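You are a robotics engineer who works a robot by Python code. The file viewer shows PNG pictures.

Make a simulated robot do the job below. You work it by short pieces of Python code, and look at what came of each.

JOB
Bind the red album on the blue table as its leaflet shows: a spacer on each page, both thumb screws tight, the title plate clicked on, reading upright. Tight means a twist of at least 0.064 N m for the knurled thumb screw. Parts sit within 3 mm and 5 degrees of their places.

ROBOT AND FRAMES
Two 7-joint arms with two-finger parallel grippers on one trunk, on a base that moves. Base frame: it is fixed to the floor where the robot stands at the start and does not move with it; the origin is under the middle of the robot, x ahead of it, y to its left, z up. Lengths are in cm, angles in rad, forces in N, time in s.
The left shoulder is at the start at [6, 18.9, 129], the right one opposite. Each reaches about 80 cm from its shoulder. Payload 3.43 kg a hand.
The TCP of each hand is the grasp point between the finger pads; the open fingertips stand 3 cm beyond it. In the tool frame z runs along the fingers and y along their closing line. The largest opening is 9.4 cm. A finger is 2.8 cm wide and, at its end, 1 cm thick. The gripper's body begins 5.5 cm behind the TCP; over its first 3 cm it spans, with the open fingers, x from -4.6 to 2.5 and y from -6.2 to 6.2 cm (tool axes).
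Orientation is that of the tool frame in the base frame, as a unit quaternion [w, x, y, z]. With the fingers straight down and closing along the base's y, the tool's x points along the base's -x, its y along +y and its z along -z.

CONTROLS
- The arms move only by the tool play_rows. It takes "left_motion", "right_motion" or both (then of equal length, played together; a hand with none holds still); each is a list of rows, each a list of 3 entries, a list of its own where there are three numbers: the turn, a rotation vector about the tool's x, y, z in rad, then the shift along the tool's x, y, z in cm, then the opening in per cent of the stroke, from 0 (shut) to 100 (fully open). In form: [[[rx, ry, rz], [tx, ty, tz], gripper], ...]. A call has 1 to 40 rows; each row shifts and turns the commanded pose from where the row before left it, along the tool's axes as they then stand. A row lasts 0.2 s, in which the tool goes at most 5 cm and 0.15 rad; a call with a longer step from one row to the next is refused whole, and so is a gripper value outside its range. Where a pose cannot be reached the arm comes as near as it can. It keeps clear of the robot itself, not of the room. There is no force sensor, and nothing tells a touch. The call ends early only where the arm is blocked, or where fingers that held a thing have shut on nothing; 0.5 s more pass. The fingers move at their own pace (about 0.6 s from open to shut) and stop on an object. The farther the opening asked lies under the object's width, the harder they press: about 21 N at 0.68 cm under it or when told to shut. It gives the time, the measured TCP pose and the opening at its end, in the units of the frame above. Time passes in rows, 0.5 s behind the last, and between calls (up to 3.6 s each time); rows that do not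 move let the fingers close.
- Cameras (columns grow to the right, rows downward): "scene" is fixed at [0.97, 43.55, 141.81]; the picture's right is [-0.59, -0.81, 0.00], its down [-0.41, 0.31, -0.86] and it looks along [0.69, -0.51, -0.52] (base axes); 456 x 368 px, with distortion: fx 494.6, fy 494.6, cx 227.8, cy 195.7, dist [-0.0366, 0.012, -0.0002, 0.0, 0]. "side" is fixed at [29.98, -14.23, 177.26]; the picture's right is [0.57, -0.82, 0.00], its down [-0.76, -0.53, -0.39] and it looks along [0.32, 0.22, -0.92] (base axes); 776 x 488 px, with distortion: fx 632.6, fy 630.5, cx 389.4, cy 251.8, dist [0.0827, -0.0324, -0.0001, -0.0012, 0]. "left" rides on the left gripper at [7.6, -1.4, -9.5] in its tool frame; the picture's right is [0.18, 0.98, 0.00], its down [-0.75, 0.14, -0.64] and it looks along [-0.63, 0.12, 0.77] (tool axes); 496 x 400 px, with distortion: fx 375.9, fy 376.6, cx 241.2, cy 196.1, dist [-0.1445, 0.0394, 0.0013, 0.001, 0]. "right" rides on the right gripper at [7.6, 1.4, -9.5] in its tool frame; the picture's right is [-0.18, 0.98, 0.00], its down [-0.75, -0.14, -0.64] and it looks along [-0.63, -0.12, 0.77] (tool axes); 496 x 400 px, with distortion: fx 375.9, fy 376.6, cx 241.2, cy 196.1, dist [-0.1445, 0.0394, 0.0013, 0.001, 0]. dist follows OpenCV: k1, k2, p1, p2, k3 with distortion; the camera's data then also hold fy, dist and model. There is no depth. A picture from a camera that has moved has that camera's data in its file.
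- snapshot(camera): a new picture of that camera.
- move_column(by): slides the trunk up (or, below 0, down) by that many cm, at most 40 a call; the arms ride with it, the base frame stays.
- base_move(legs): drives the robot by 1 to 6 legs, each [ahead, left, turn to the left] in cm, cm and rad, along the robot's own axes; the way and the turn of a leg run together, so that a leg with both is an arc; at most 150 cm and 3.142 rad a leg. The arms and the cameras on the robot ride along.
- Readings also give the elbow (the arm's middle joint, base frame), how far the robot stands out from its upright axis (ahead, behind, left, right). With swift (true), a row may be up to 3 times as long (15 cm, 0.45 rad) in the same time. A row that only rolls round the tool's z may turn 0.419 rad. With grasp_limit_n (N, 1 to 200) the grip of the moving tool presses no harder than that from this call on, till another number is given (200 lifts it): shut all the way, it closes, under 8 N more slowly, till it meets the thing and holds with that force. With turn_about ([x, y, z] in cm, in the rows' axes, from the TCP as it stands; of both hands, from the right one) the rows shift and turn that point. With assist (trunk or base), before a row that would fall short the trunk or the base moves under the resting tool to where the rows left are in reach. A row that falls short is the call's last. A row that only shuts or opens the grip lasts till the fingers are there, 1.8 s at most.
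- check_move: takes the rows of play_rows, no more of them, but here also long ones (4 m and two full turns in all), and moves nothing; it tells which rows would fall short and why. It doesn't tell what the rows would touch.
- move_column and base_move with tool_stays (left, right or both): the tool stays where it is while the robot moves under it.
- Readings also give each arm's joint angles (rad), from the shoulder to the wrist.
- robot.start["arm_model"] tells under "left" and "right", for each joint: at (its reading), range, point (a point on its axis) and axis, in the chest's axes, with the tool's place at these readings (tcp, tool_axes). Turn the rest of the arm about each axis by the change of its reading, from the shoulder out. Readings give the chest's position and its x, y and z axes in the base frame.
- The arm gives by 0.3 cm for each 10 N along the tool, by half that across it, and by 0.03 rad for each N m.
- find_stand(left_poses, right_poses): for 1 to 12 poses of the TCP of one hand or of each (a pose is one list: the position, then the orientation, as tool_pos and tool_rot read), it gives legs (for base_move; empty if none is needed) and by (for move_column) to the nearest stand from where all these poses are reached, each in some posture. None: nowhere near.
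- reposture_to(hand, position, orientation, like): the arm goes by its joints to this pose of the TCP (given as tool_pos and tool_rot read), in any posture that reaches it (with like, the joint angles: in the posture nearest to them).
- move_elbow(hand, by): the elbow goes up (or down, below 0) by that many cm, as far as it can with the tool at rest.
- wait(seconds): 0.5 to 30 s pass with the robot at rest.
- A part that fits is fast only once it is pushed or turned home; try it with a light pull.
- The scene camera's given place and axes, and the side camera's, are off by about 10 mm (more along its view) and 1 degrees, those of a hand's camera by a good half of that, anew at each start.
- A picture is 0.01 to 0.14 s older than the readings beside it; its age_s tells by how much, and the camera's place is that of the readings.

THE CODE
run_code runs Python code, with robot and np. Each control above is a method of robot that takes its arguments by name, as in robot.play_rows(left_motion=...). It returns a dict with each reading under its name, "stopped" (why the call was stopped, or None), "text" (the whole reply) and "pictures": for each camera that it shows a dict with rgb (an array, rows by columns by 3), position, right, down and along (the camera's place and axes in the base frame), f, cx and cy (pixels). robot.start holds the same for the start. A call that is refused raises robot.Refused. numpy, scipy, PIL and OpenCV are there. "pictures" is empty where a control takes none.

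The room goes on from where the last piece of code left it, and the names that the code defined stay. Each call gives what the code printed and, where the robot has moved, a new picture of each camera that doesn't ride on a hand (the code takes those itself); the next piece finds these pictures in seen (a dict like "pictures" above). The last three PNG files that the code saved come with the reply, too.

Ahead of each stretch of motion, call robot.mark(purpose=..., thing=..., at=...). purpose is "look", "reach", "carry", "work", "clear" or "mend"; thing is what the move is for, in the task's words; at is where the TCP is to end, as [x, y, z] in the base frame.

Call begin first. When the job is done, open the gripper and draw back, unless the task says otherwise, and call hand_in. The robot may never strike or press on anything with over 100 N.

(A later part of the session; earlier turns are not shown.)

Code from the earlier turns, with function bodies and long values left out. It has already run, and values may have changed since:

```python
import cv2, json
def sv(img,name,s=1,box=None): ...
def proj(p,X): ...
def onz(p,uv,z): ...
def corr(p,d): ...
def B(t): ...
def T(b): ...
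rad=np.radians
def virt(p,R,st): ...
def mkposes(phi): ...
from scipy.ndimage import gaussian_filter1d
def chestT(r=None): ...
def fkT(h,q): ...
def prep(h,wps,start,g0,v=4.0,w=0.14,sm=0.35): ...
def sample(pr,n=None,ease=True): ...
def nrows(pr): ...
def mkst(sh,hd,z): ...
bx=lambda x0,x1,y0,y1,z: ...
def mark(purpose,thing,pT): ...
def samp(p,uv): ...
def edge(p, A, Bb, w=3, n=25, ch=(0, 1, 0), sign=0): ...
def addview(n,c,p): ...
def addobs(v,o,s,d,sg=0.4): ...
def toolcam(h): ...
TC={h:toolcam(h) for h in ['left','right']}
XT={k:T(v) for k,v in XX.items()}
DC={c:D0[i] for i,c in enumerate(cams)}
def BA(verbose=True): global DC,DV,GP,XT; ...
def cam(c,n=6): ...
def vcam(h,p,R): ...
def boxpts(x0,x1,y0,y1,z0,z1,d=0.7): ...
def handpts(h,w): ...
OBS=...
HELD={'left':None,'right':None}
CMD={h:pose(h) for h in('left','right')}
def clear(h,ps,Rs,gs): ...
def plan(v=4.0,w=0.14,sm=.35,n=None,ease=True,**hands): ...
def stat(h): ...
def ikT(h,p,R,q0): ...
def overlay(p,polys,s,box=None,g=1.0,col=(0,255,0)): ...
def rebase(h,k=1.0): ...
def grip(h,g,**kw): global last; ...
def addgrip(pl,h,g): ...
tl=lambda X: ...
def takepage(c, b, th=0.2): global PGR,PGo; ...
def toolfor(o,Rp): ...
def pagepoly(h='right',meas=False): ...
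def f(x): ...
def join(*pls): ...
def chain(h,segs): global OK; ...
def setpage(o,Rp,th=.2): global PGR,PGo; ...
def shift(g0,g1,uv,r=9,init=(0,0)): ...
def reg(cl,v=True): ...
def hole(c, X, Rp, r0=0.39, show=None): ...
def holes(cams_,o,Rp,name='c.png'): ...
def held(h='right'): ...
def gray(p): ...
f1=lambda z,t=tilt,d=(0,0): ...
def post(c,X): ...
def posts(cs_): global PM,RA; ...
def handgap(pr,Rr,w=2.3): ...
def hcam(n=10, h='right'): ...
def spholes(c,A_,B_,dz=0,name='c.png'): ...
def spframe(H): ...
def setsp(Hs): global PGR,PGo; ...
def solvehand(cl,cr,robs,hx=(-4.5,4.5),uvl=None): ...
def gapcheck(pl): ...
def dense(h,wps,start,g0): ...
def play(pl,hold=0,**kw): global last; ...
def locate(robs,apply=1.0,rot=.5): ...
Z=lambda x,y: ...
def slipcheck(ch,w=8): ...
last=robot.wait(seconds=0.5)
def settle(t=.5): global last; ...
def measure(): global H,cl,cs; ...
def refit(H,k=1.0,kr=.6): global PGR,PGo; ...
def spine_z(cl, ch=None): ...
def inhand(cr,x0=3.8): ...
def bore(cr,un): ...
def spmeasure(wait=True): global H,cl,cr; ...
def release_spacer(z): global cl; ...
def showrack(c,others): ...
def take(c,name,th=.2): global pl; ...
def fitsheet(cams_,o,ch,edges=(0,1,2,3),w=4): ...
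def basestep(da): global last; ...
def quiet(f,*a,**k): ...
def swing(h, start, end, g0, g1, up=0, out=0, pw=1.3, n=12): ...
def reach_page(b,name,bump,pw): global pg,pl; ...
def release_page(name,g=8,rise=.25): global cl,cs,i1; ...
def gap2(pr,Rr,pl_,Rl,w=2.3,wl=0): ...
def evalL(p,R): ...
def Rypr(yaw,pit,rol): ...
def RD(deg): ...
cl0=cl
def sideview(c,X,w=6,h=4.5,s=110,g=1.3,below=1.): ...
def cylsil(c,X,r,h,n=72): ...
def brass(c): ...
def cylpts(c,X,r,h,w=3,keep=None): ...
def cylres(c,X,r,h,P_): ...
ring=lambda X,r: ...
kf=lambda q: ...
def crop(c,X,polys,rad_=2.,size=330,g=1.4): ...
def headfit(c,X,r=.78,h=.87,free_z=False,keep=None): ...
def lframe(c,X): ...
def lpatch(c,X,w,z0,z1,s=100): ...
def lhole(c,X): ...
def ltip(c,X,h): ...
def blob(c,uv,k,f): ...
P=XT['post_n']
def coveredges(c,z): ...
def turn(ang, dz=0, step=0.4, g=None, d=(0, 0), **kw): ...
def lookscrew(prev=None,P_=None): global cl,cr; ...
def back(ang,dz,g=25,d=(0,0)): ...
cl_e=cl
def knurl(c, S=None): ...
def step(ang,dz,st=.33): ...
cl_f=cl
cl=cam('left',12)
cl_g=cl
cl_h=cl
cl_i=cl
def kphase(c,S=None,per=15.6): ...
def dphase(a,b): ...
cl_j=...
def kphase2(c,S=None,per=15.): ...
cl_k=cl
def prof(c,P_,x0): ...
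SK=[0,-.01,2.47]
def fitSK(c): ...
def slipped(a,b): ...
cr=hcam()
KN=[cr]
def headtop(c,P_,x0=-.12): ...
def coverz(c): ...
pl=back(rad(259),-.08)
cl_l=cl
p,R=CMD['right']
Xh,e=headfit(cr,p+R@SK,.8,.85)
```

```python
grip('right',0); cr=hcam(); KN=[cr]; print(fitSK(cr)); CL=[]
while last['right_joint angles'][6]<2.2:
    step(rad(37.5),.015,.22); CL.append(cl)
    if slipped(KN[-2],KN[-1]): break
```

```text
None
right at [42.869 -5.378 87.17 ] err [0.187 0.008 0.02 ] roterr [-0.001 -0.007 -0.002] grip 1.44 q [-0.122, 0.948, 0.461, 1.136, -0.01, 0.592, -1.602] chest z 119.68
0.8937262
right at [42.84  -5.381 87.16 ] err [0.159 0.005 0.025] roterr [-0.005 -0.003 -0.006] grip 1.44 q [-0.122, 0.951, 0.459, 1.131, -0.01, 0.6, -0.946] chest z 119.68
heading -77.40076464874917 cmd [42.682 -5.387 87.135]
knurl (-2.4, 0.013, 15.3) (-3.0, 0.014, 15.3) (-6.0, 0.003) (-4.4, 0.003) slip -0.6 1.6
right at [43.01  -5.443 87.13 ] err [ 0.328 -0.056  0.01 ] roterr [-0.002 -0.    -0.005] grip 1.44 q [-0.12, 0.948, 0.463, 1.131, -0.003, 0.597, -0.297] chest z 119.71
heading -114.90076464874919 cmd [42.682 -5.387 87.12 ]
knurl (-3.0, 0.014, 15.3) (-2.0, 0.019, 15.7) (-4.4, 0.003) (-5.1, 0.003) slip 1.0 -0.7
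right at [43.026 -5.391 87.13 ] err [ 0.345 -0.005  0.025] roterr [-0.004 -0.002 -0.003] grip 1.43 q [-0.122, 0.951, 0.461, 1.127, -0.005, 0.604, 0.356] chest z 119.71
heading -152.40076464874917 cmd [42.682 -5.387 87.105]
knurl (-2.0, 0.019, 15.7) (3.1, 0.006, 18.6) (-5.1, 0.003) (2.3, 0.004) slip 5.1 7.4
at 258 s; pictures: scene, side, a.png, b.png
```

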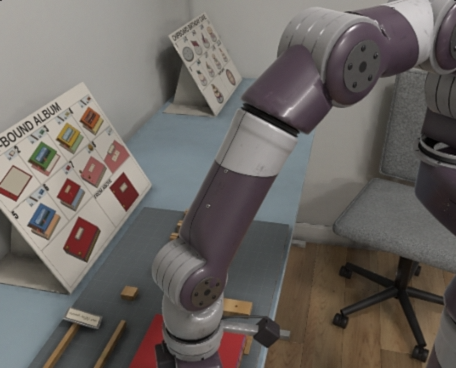

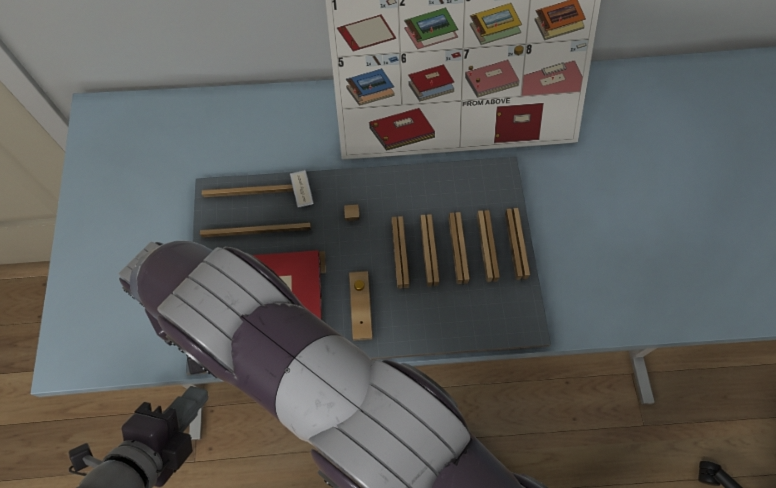

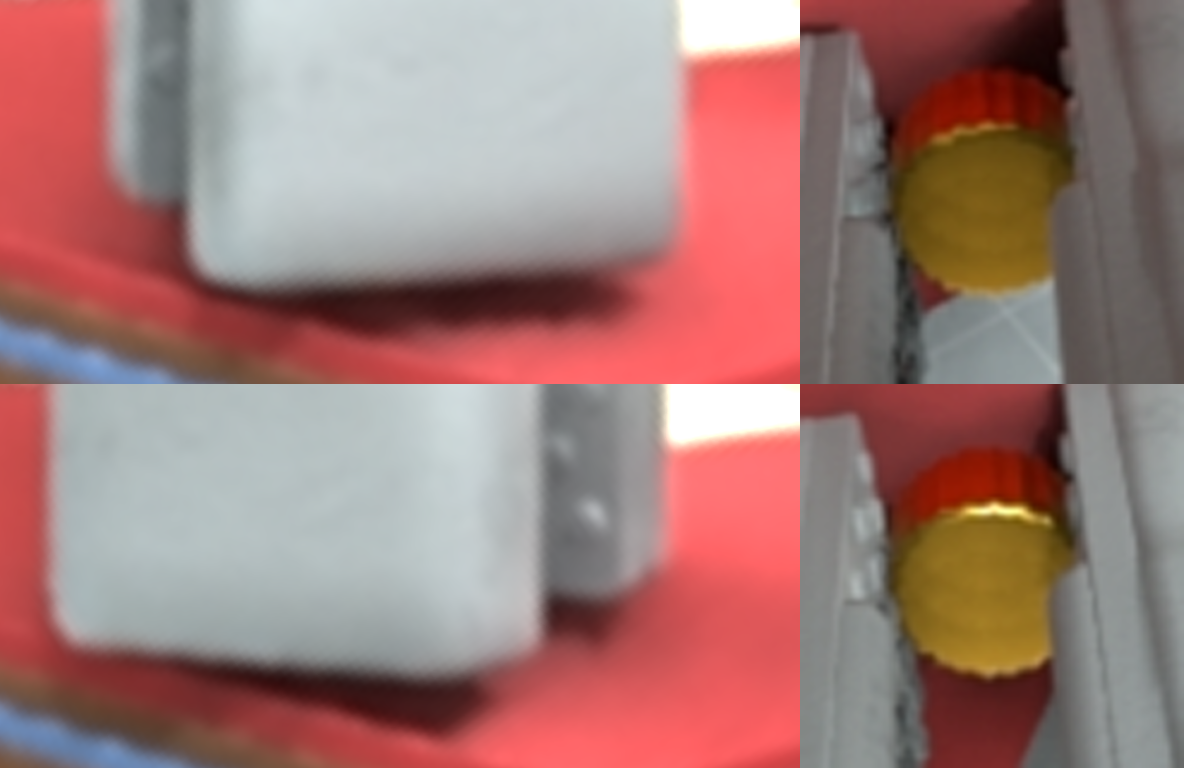

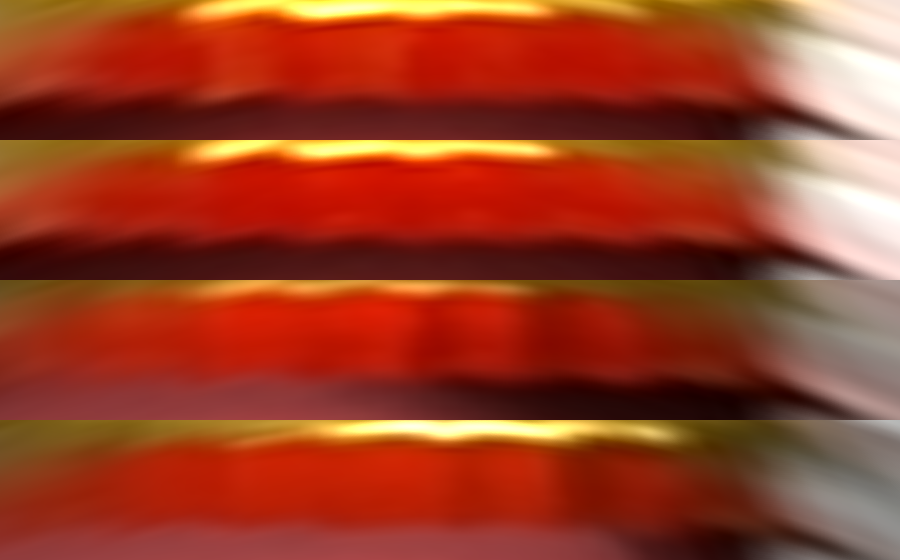

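```python
stat('left'); cl=cam('left',12); print(T(cl['position'])-T(cl_l['position']),cl['along']-cl_l['along'])
sv(np.vstack([sideview(c,P,14,5.5,85,1.4,4.5) for c in(cl_l,cl)]),'a.png')
sv(np.hstack([overlay(c,[],4,(230,0,400,200),1.3) for c in(cl_l,cl)]),'b.png')
```

```text
left at [31.799 -2.404 84.76 ] err [-0.001  0.096  0.06 ] roterr [-0.001  0.002 -0.002] grip 0.0 q [-0.23, 1.058, 0.501, 1.518, 2.164, 0.871, 1.829] chest z 119.71
[0.025 0.016 0.261] [ 0.     0.002 -0.001]
at 258 s; pictures: a.png, b.png
```

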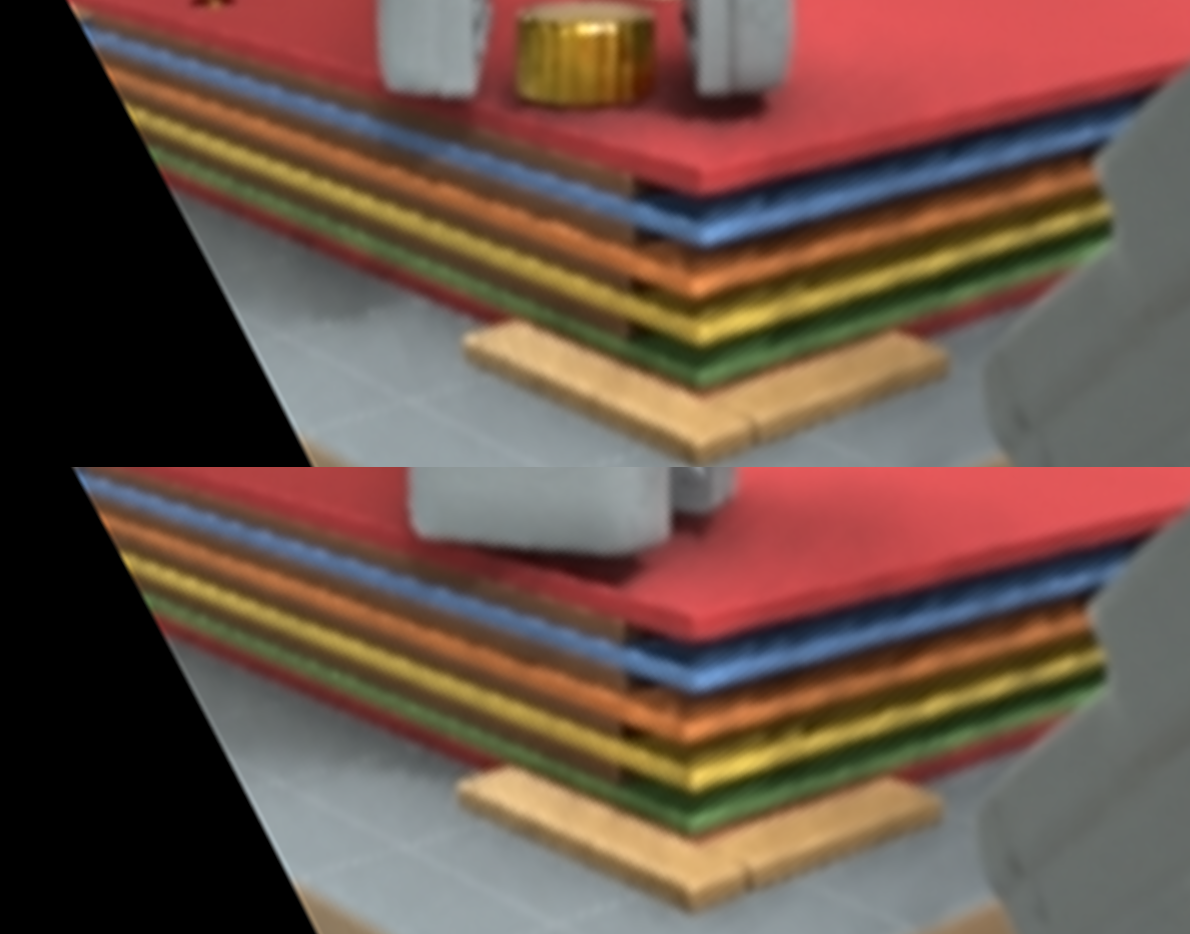

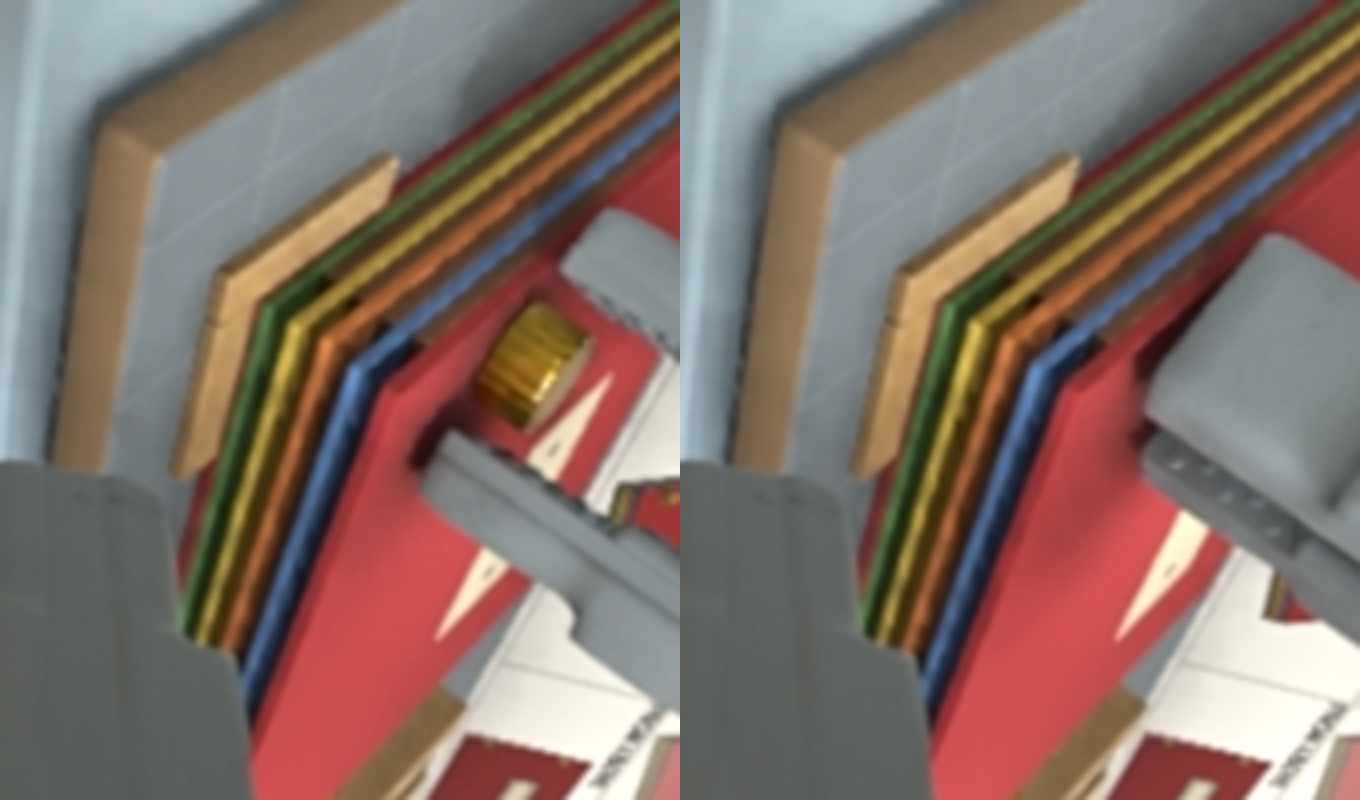

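```python
def lcam(n=12):
    c=dict(cam('left',n))
    for k in('position','right','down','along'): c[k]=cl_l[k]
    return c
def lookscrew(prev=None,P_=None):
    global cl,cr
    o=(cl,cr); cl=lcam(); cr=hcam(); P_=P if P_ is None else P_
    a=np.vstack([sideview(c,P_,5,2.4,160,1.8,.6) for c in(o[0],cl)]); b=np.vstack([cv2.resize(overlay(c,[],6,(215,100,295,180),1.3),(384,384)) for c in(o[1],cr)])
    sv(np.hstack([a,b]),'a.png'); print('heading',np.degrees(np.arctan2(CMD['right'][1][1,0],CMD['right'][1][0,0])),'cmd',CMD['right'][0])
cl=lcam()
step(rad(20),.01,.12); slipped(KN[-2],KN[-1])
```

```text
right at [42.815 -5.128 87.15 ] err [0.134 0.259 0.055] roterr [-0.002 -0.001 -0.004] grip 1.45 q [-0.122, 0.946, 0.466, 1.131, -0.005, 0.597, 0.709] chest z 119.71
heading -172.40076464874917 cmd [42.682 -5.387 87.095]
knurl (3.1, 0.006, 18.6) (2.6, 0.007, 15.6) (2.3, 0.004) (-1.3, 0.003) slip -0.5 -3.6
at 259 s; pictures: scene, side, a.png, b.png
```

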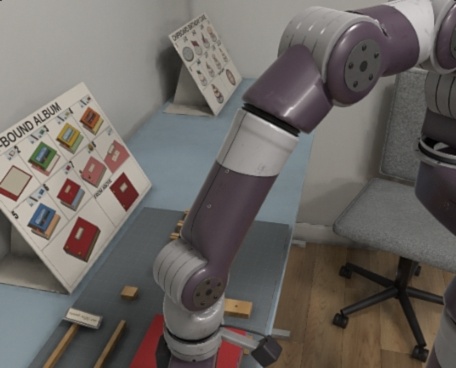

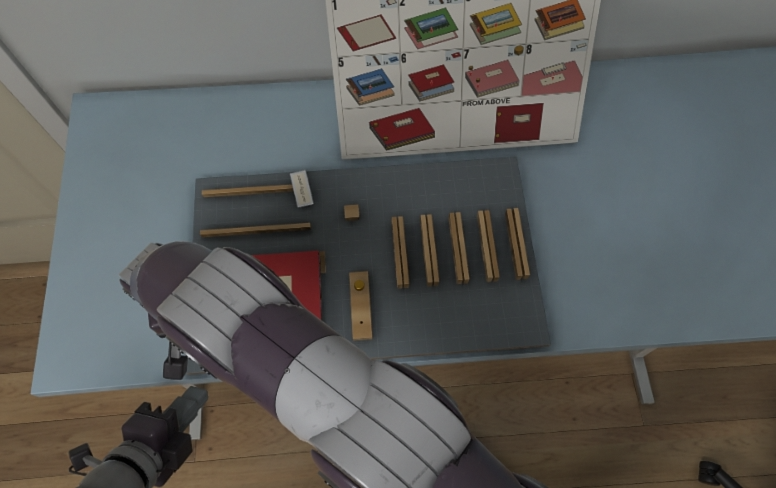

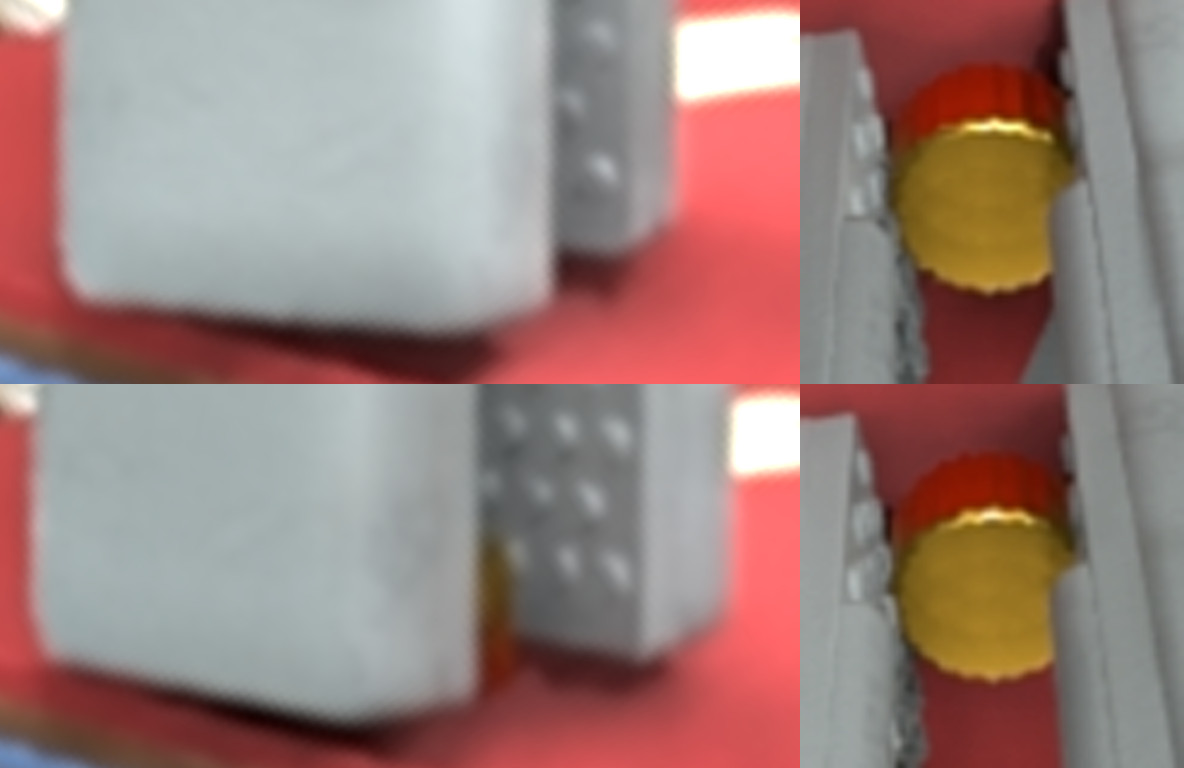

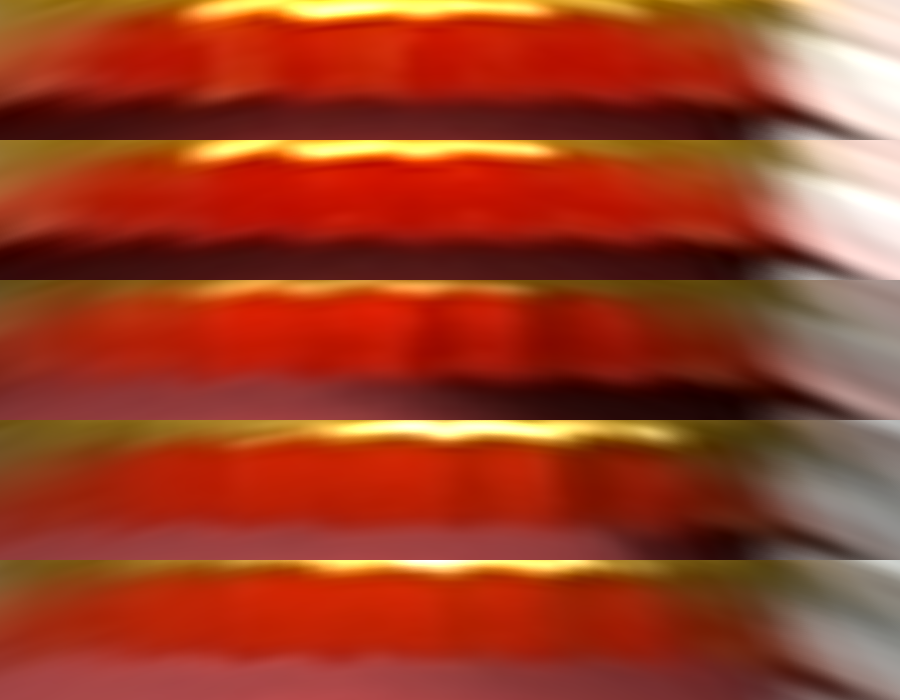

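```python
step(rad(7),.0,.07); slipped(KN[-2],KN[-1])
```

```text
right at [42.845 -5.139 87.15 ] err [0.163 0.247 0.055] roterr [ 0.001  0.002 -0.002] grip 1.43 q [-0.12, 0.946, 0.466, 1.131, 0.002, 0.597, 0.82] chest z 119.71
heading -179.40076464874917 cmd [42.682 -5.387 87.095]
knurl (2.6, 0.007, 15.6) (7.7, 0.012, 16.0) (-1.3, 0.003) (6.3, 0.004) slip 5.1 -7.4
at 259 s; pictures: scene, side, a.png, b.png
```

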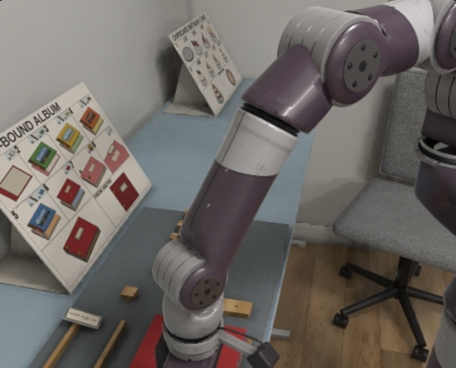

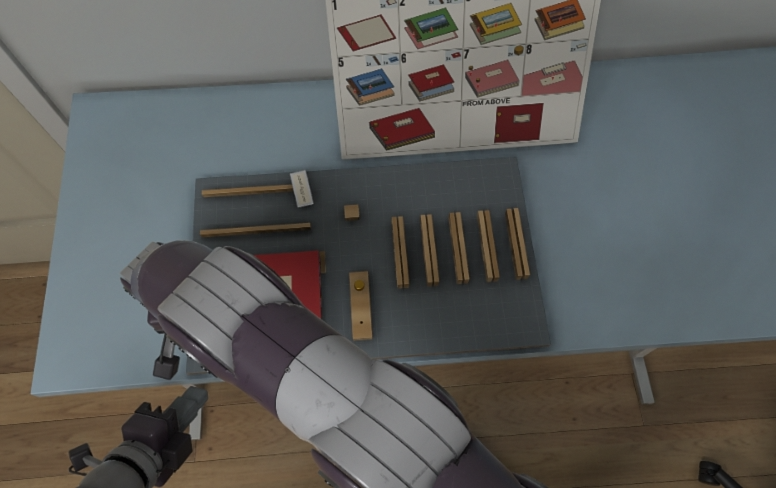

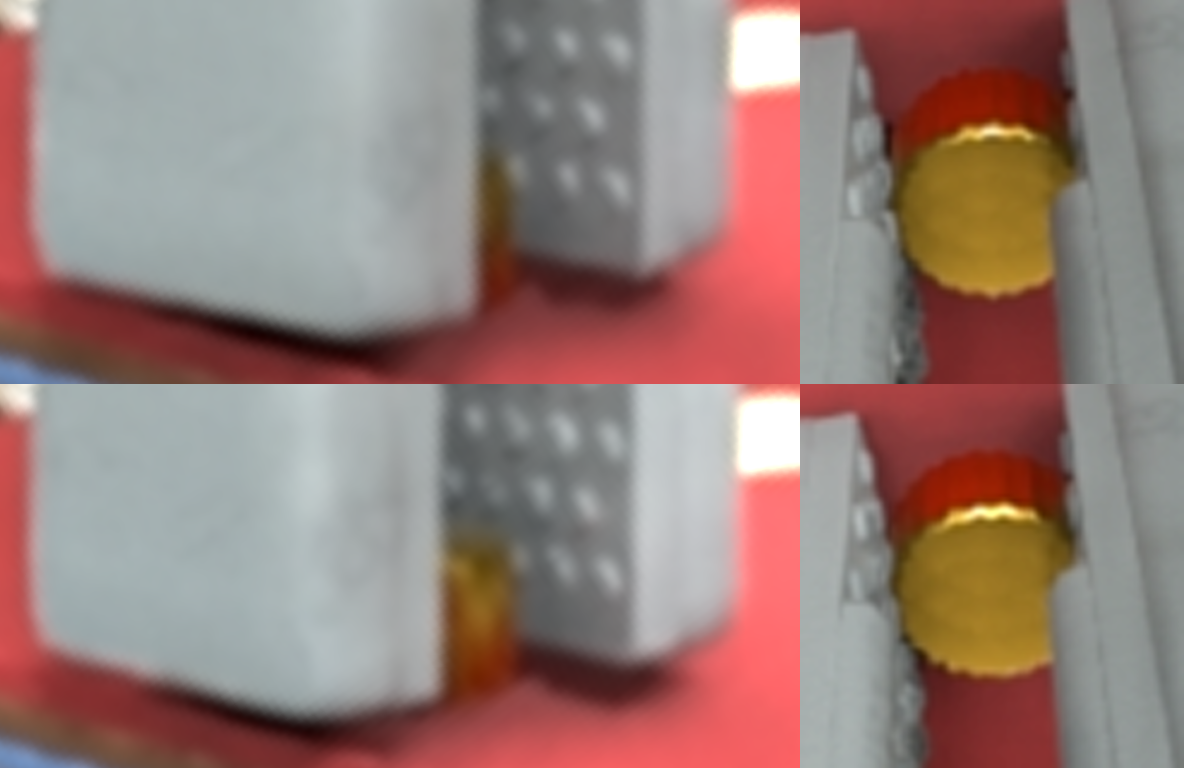

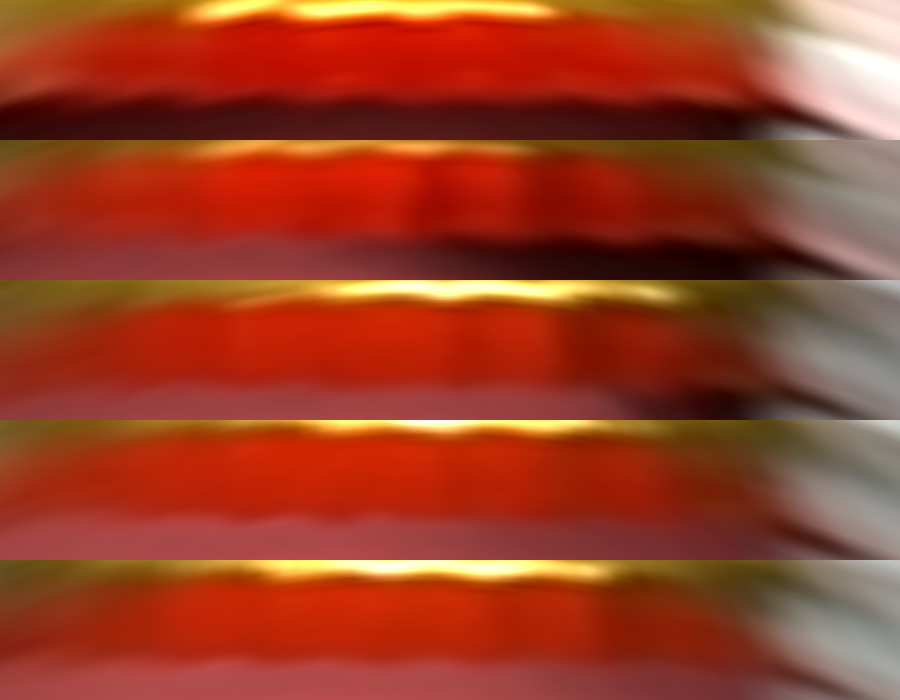

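```python
cl_m=cl; p,R=CMD['right']
pl=chain('right',[([(p+[0,0,.25],R,0)],dict(n=2,ease=False))]); play(pl); cl=lcam(); cr=hcam()
def lift(c0,c1,X,k=7):
    uv=proj(c0,B(np.array(X,float)))[0]; d,c=shift(gray(c0),gray(c1),uv,k,np.zeros(2)); up=proj(c0,B(np.array(X)+[0,0,1.]))[0]-uv
    return None if d is None else round(float(d@up/(up@up)),3),round(c,3)
print('album corner rose',lift(cl_m,cl,[39.75,-4.2,83.1]),'jig',lift(cl_m,cl,[38.86,-3.38,81.2],4))
sv(np.vstack([sideview(c,P,12,5.5,85,1.4,4.3) for c in(cl_m,cl)]),'a.png')
```

```text
right 2 rows; near: {('album', 'fing'): (0.44, 1), ('table', 'held'): (1.81, 1), ('album', 'held'): (-0.86, 1)}
every row is in reach
right at [42.835 -5.261 87.31 ] err [ 0.154  0.126 -0.035] roterr [ 0.003  0.001 -0.005] grip 1.43 q [-0.12, 0.939, 0.468, 1.136, 0.005, 0.595, 0.819] chest z 119.75
album corner rose (0.093, 1.0) jig (0.008, 1.0)
at 260 s; pictures: scene, side, a.png
```

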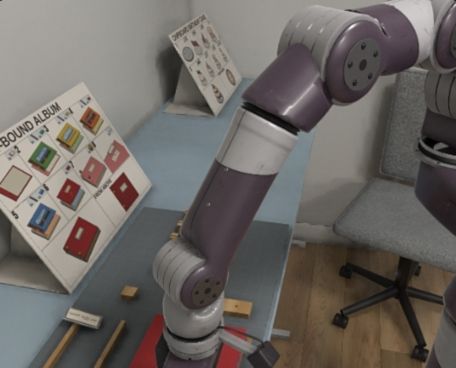

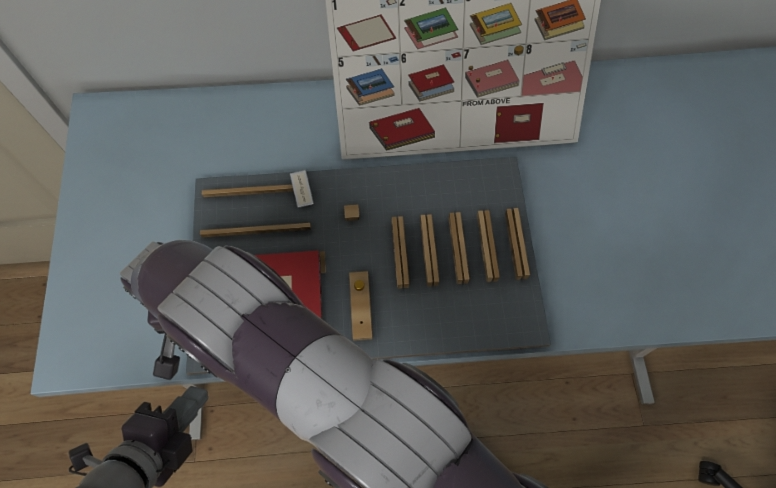

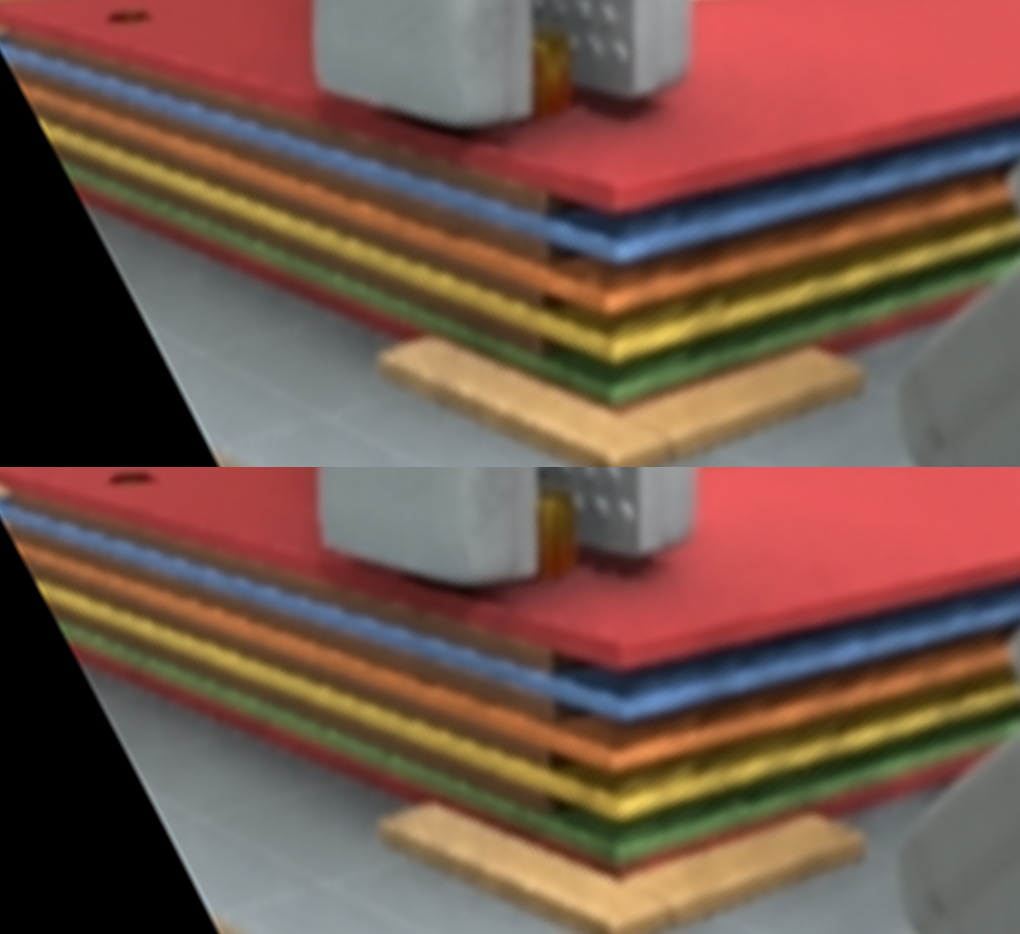

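```python
HELD['right']=None
pl=chain('right',[([(p+[0,0,.05],R,0)],dict(n=1))]); play(pl)
mark('clear','thumb screw',p+[0,0,2.2]); grip('right',27)
OBS['s1']=(42,43.65,-6.1,-4.5,80,84.65)
pl=chain('right',[([(p+[0,0,2.2],R,30)],dict(n=2))]); assert OK; play(pl)
hv=XT['screw_f']+[-.08,-.05,4.4]; p0=CMD['right'][0]
pl=chain('right',[([((p0+hv)/2+[0,0,1.5],RD(225),32),(hv+[0,0,1.],RD(270),32),(hv,RD(270),32)],dict(sm=.4,w=.14))]); assert OK; assert gapcheck(pl)>2
mark('reach','thumb screw',XT['screw_f']+[0,0,2.4]); play(pl); settle()
cr=hcam(); Xs,e=headfit(cr,XT['screw_f']+[0,0,.1],.8,.85); print(Xs,e)
show=[]; u=hole(cr,np.array([42.72,-27.96,82.25]),np.eye(3),.24,show)[0]; print(T(onz(cr,u,82.25)))
sv(overlay(cr,[ring(Xs,.8),ring(Xs-[0,0,.85],.8)],2.5,None,1.2,(255,0,255)),'a.png')
cl=lcam(); cl_n=cl; sv(np.hstack([sideview(cl,XT['post_f'],h=3,below=1.5),sideview(cl,XT['post_n'],h=3,below=1.5)]),'b.png')
```

```text
right 1 rows; near: {('album', 'fing'): (0.42, 1)}
every row is in reach
right at [42.821 -5.184 87.19 ] err [0.139 0.202 0.045] roterr [-0.001  0.003 -0.005] grip 1.43 q [-0.12, 0.948, 0.464, 1.129, 0.0, 0.6, 0.822] chest z 119.75
None
right at [42.897 -5.376 87.09 ] err [ 0.215  0.011 -0.055] roterr [ 0.002 -0.007 -0.005] grip 2.56 q [-0.122, 0.941, 0.469, 1.136, -0.007, 0.59, 0.831] chest z 119.75
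right 2 rows; near: {('album', 'fing'): (0.96, 1), ('s1', 'fing'): (0.45, 1)}
every row is in reach
right at [42.743 -5.405 89.14 ] err [ 0.062 -0.019 -0.155] roterr [ 0.002 -0.007 -0.005] grip 2.86 q [-0.122, 0.885, 0.466, 1.169, -0.007, 0.618, 0.831] chest z 119.75
right 13 rows; near: {('s1', 'fing'): (1.67, 1), ('album', 'fing'): (2.24, 10), ('screw_f', 'fing'): (1.48, 13), ('holder', 'fing'): (2.25, 13)}
every row is in reach
gap to left hand 4.6315385294773925
right at [ 48.675 -28.029  87.52 ] err [-0.025 -0.009  0.07 ] roterr [-0.003 -0.004 -0.002] grip 2.86 q [0.393, 0.707, 0.634, 1.429, -0.012, 0.368, -1.239] chest z 119.65
[ 48.671 -27.991  83.15 ] 0.3854968868281734
[ 42.638 -27.92   82.25 ]
at 266 s; pictures: scene, side, a.png, b.png
```

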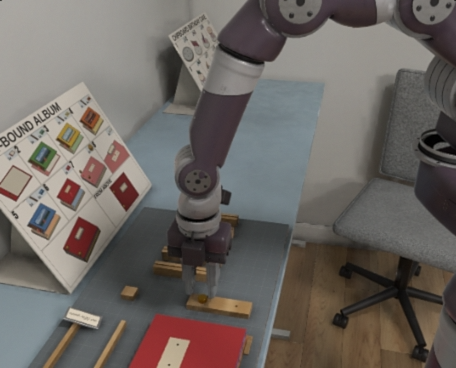

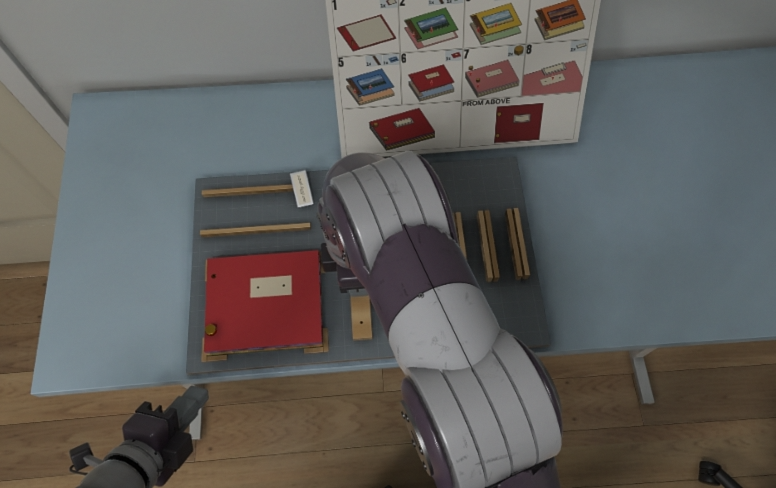

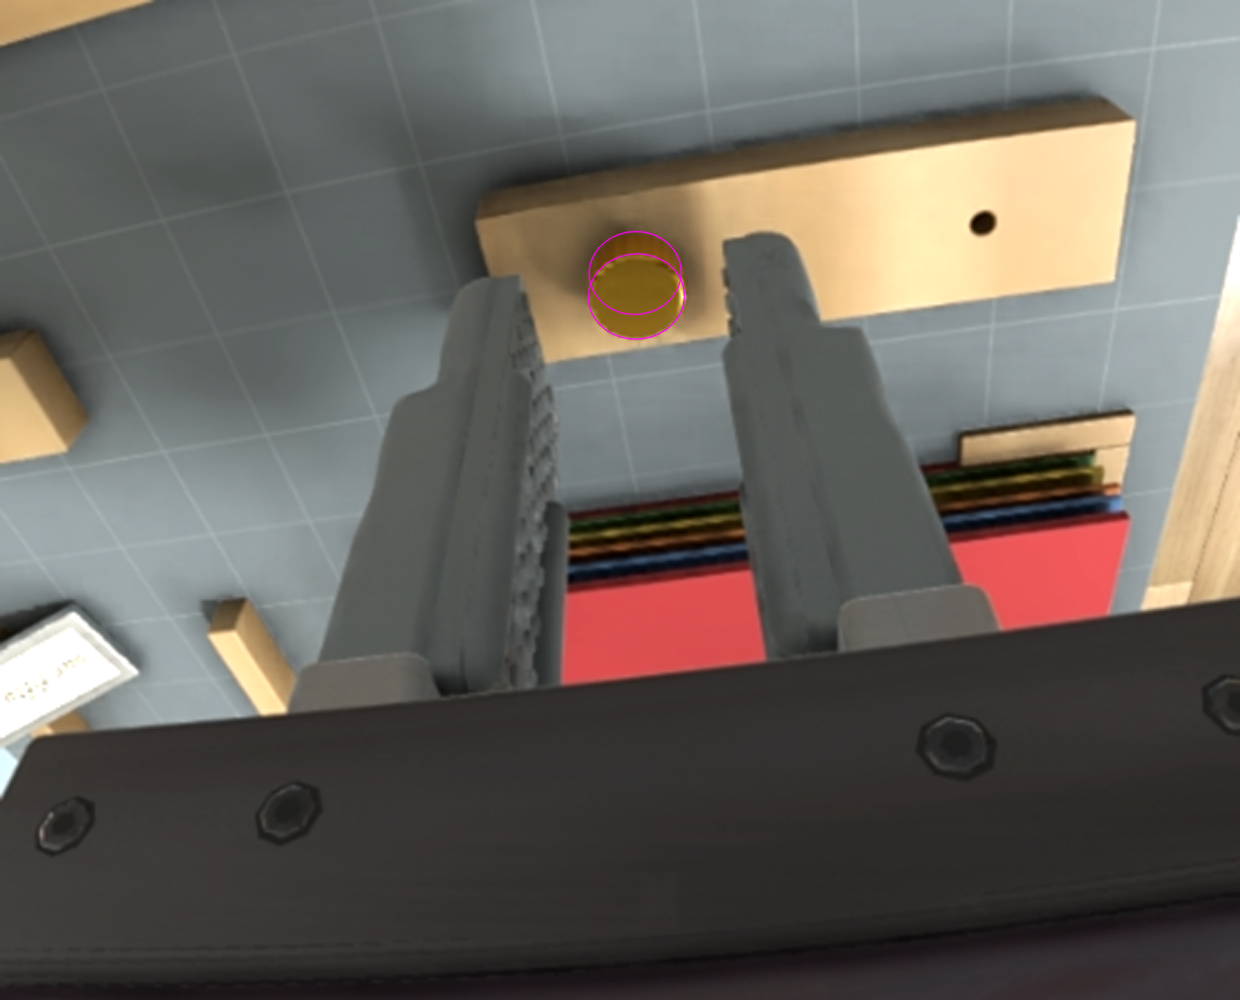

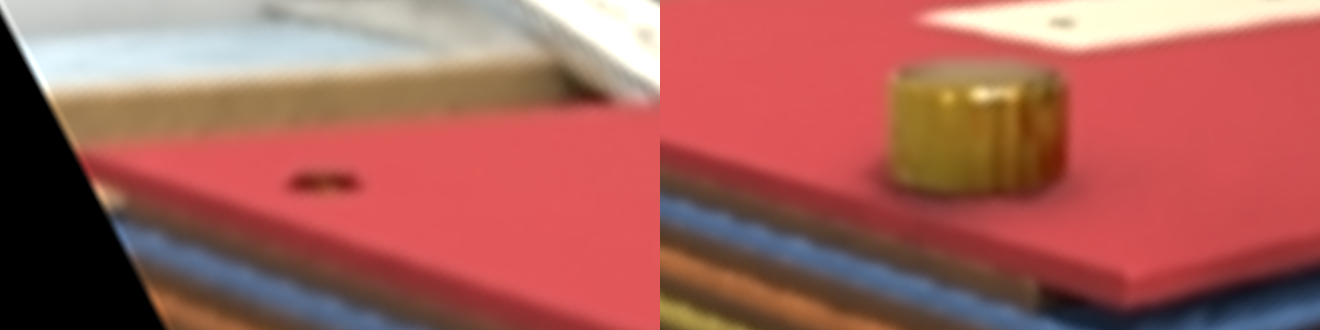

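```python
cr_pl3=cr; cs_pl=cam('side',12); cc_pl=cam('scene',12); OBS.pop('screw_f')
Rg=RD(270); pg=np.array([48.67,-28.02,85.56])
pl=chain('right',[([(pg,Rg,24)],dict(n=3))]); assert OK; play(pl)
cr1=hcam(); X1,e=headfit(cr1,pg+Rg@[0,0,2.33],.8,.85); d=(X1-pg)@Rg; print(d,e)
sv(crop(cr1,X1,[ring(X1,.8),ring(X1-[0,0,.85],.8)],3,600),'a.png')
if np.abs(d[:2]).max()<.12:
    pg=pg+Rg@[d[0]*.7,(d[1]+.02)*.7,0]
    pl=chain('right',[([(pg+[0,0,.001],Rg,21)],dict(n=1))]); play(addgrip(pl,'right',0)); assert 1.3<last['right_grip_width']<1.7
    mark('carry','thumb screw',XT['post_f']+[0,0,4])
    pl=chain('right',[([(pg+[0,0,3.2],Rg,0)],dict(n=4))]); assert OK; play(pl)
    cr3=hcam(); p,R=CMD['right']; Xh,e=headfit(cr3,p+R@[0,0,2.33],.8,.85); S_t=(Xh-p)@R; print('head in tool',S_t,e); p3,R3=p,R
    sv(crop(cr3,Xh,[ring(Xh,.8),ring(Xh-[0,0,.85],.8)],3,600),'b.png')
```

```text
right 3 rows; near: {('holder', 'fing'): (0.36, 3), ('table', 'fing'): (1.51, 3)}
every row is in reach
right at [ 48.86  -27.883  85.66 ] err [0.19  0.137 0.1  ] roterr [-0.004  0.    -0.004] grip 2.35 q [0.393, 0.763, 0.639, 1.393, -0.016, 0.346, -1.236] chest z 119.65
[0.056 0.077 2.33 ] 1.393362130468347
right 1 rows; near: {('table', 'fing'): (1.51, 1), ('holder', 'fing'): (0.36, 1)}
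every row is in reach
right at [ 48.902 -27.879  85.62 ] err [0.3   0.181 0.059] roterr [-0.005  0.002 -0.002] grip 1.48 q [0.393, 0.766, 0.637, 1.389, -0.014, 0.351, -1.237] chest z 119.65
right 4 rows; near: {('table', 'fing'): (1.79, 1), ('holder', 'fing'): (0.64, 1)}
every row is in reach
right at [ 48.732 -27.881  88.85 ] err [0.129 0.178 0.09 ] roterr [-0.005  0.002 -0.002] grip 1.48 q [0.393, 0.67, 0.627, 1.452, -0.012, 0.393, -1.237] chest z 119.65
head in tool [-0.    -0.033  2.33 ] 0.755148934082694
at 269 s; pictures: scene, side, a.png, b.png
```

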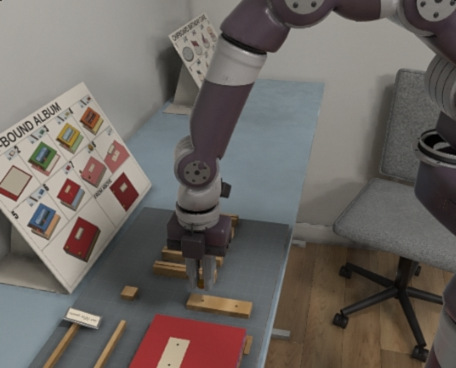

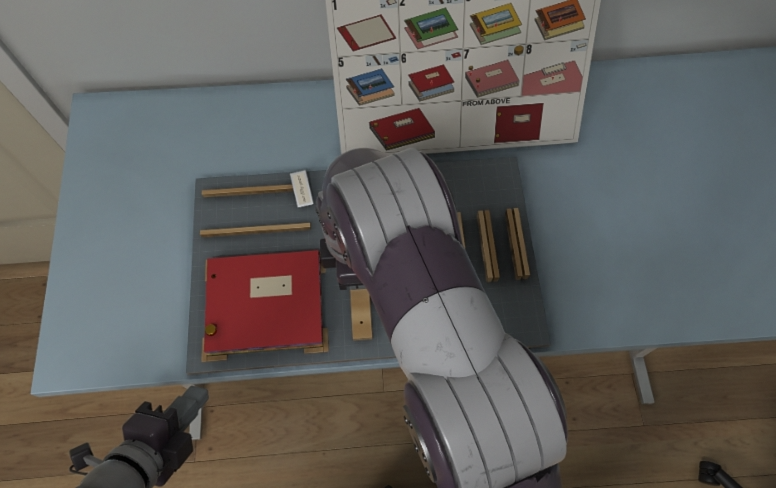

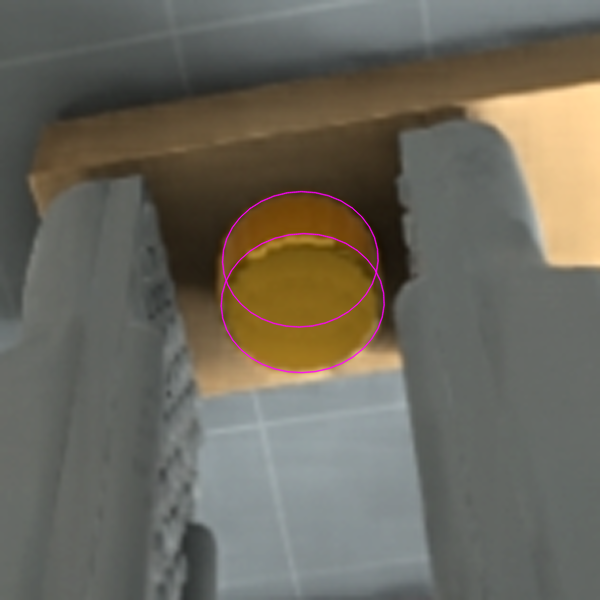

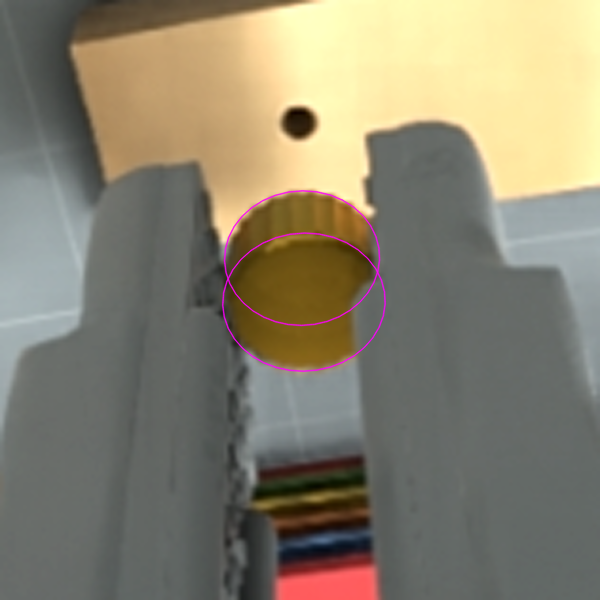

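```python
HELD['right']=boxpts(-.3,.3,-.3,.3,3,3.95,.3); P=XT['post_f']
p0,R0=CMD['right']; ph=P+[-.1,-.08,5.75]
pl=chain('right',[([((p0+ph)/2+[0,0,1.4],RD(325),0),(ph+[0,0,.5],RD(380),0),(ph,RD(380),0)],dict(sm=.4,w=.14))]); assert OK; assert gapcheck(pl)>2
play(pl); settle()
cr=hcam(); cl=lcam()
sv(overlay(cr,[XT['post_n'],XT['post_f'],XT['peg_l'],XT['peg_r']],2.5,None,1.,(255,0,255)),'a.png')
sv(sideview(cl,P,7,6,130,1.4,1.),'b.png')
```

```text
right 16 rows; near: {('album', 'held'): (1.8, 16)}
every row is in reach
gap to left hand 15.03936873888986
right at [51.735 -5.218 89.34 ] err [ 0.002  0.152 -0.132] roterr [-0.001 -0.006 -0.004] grip 1.48 q [0.0, 1.159, 0.264, 0.853, -0.007, 0.86, -2.772] chest z 119.76
at 273 s; pictures: scene, side, a.png, b.png
```

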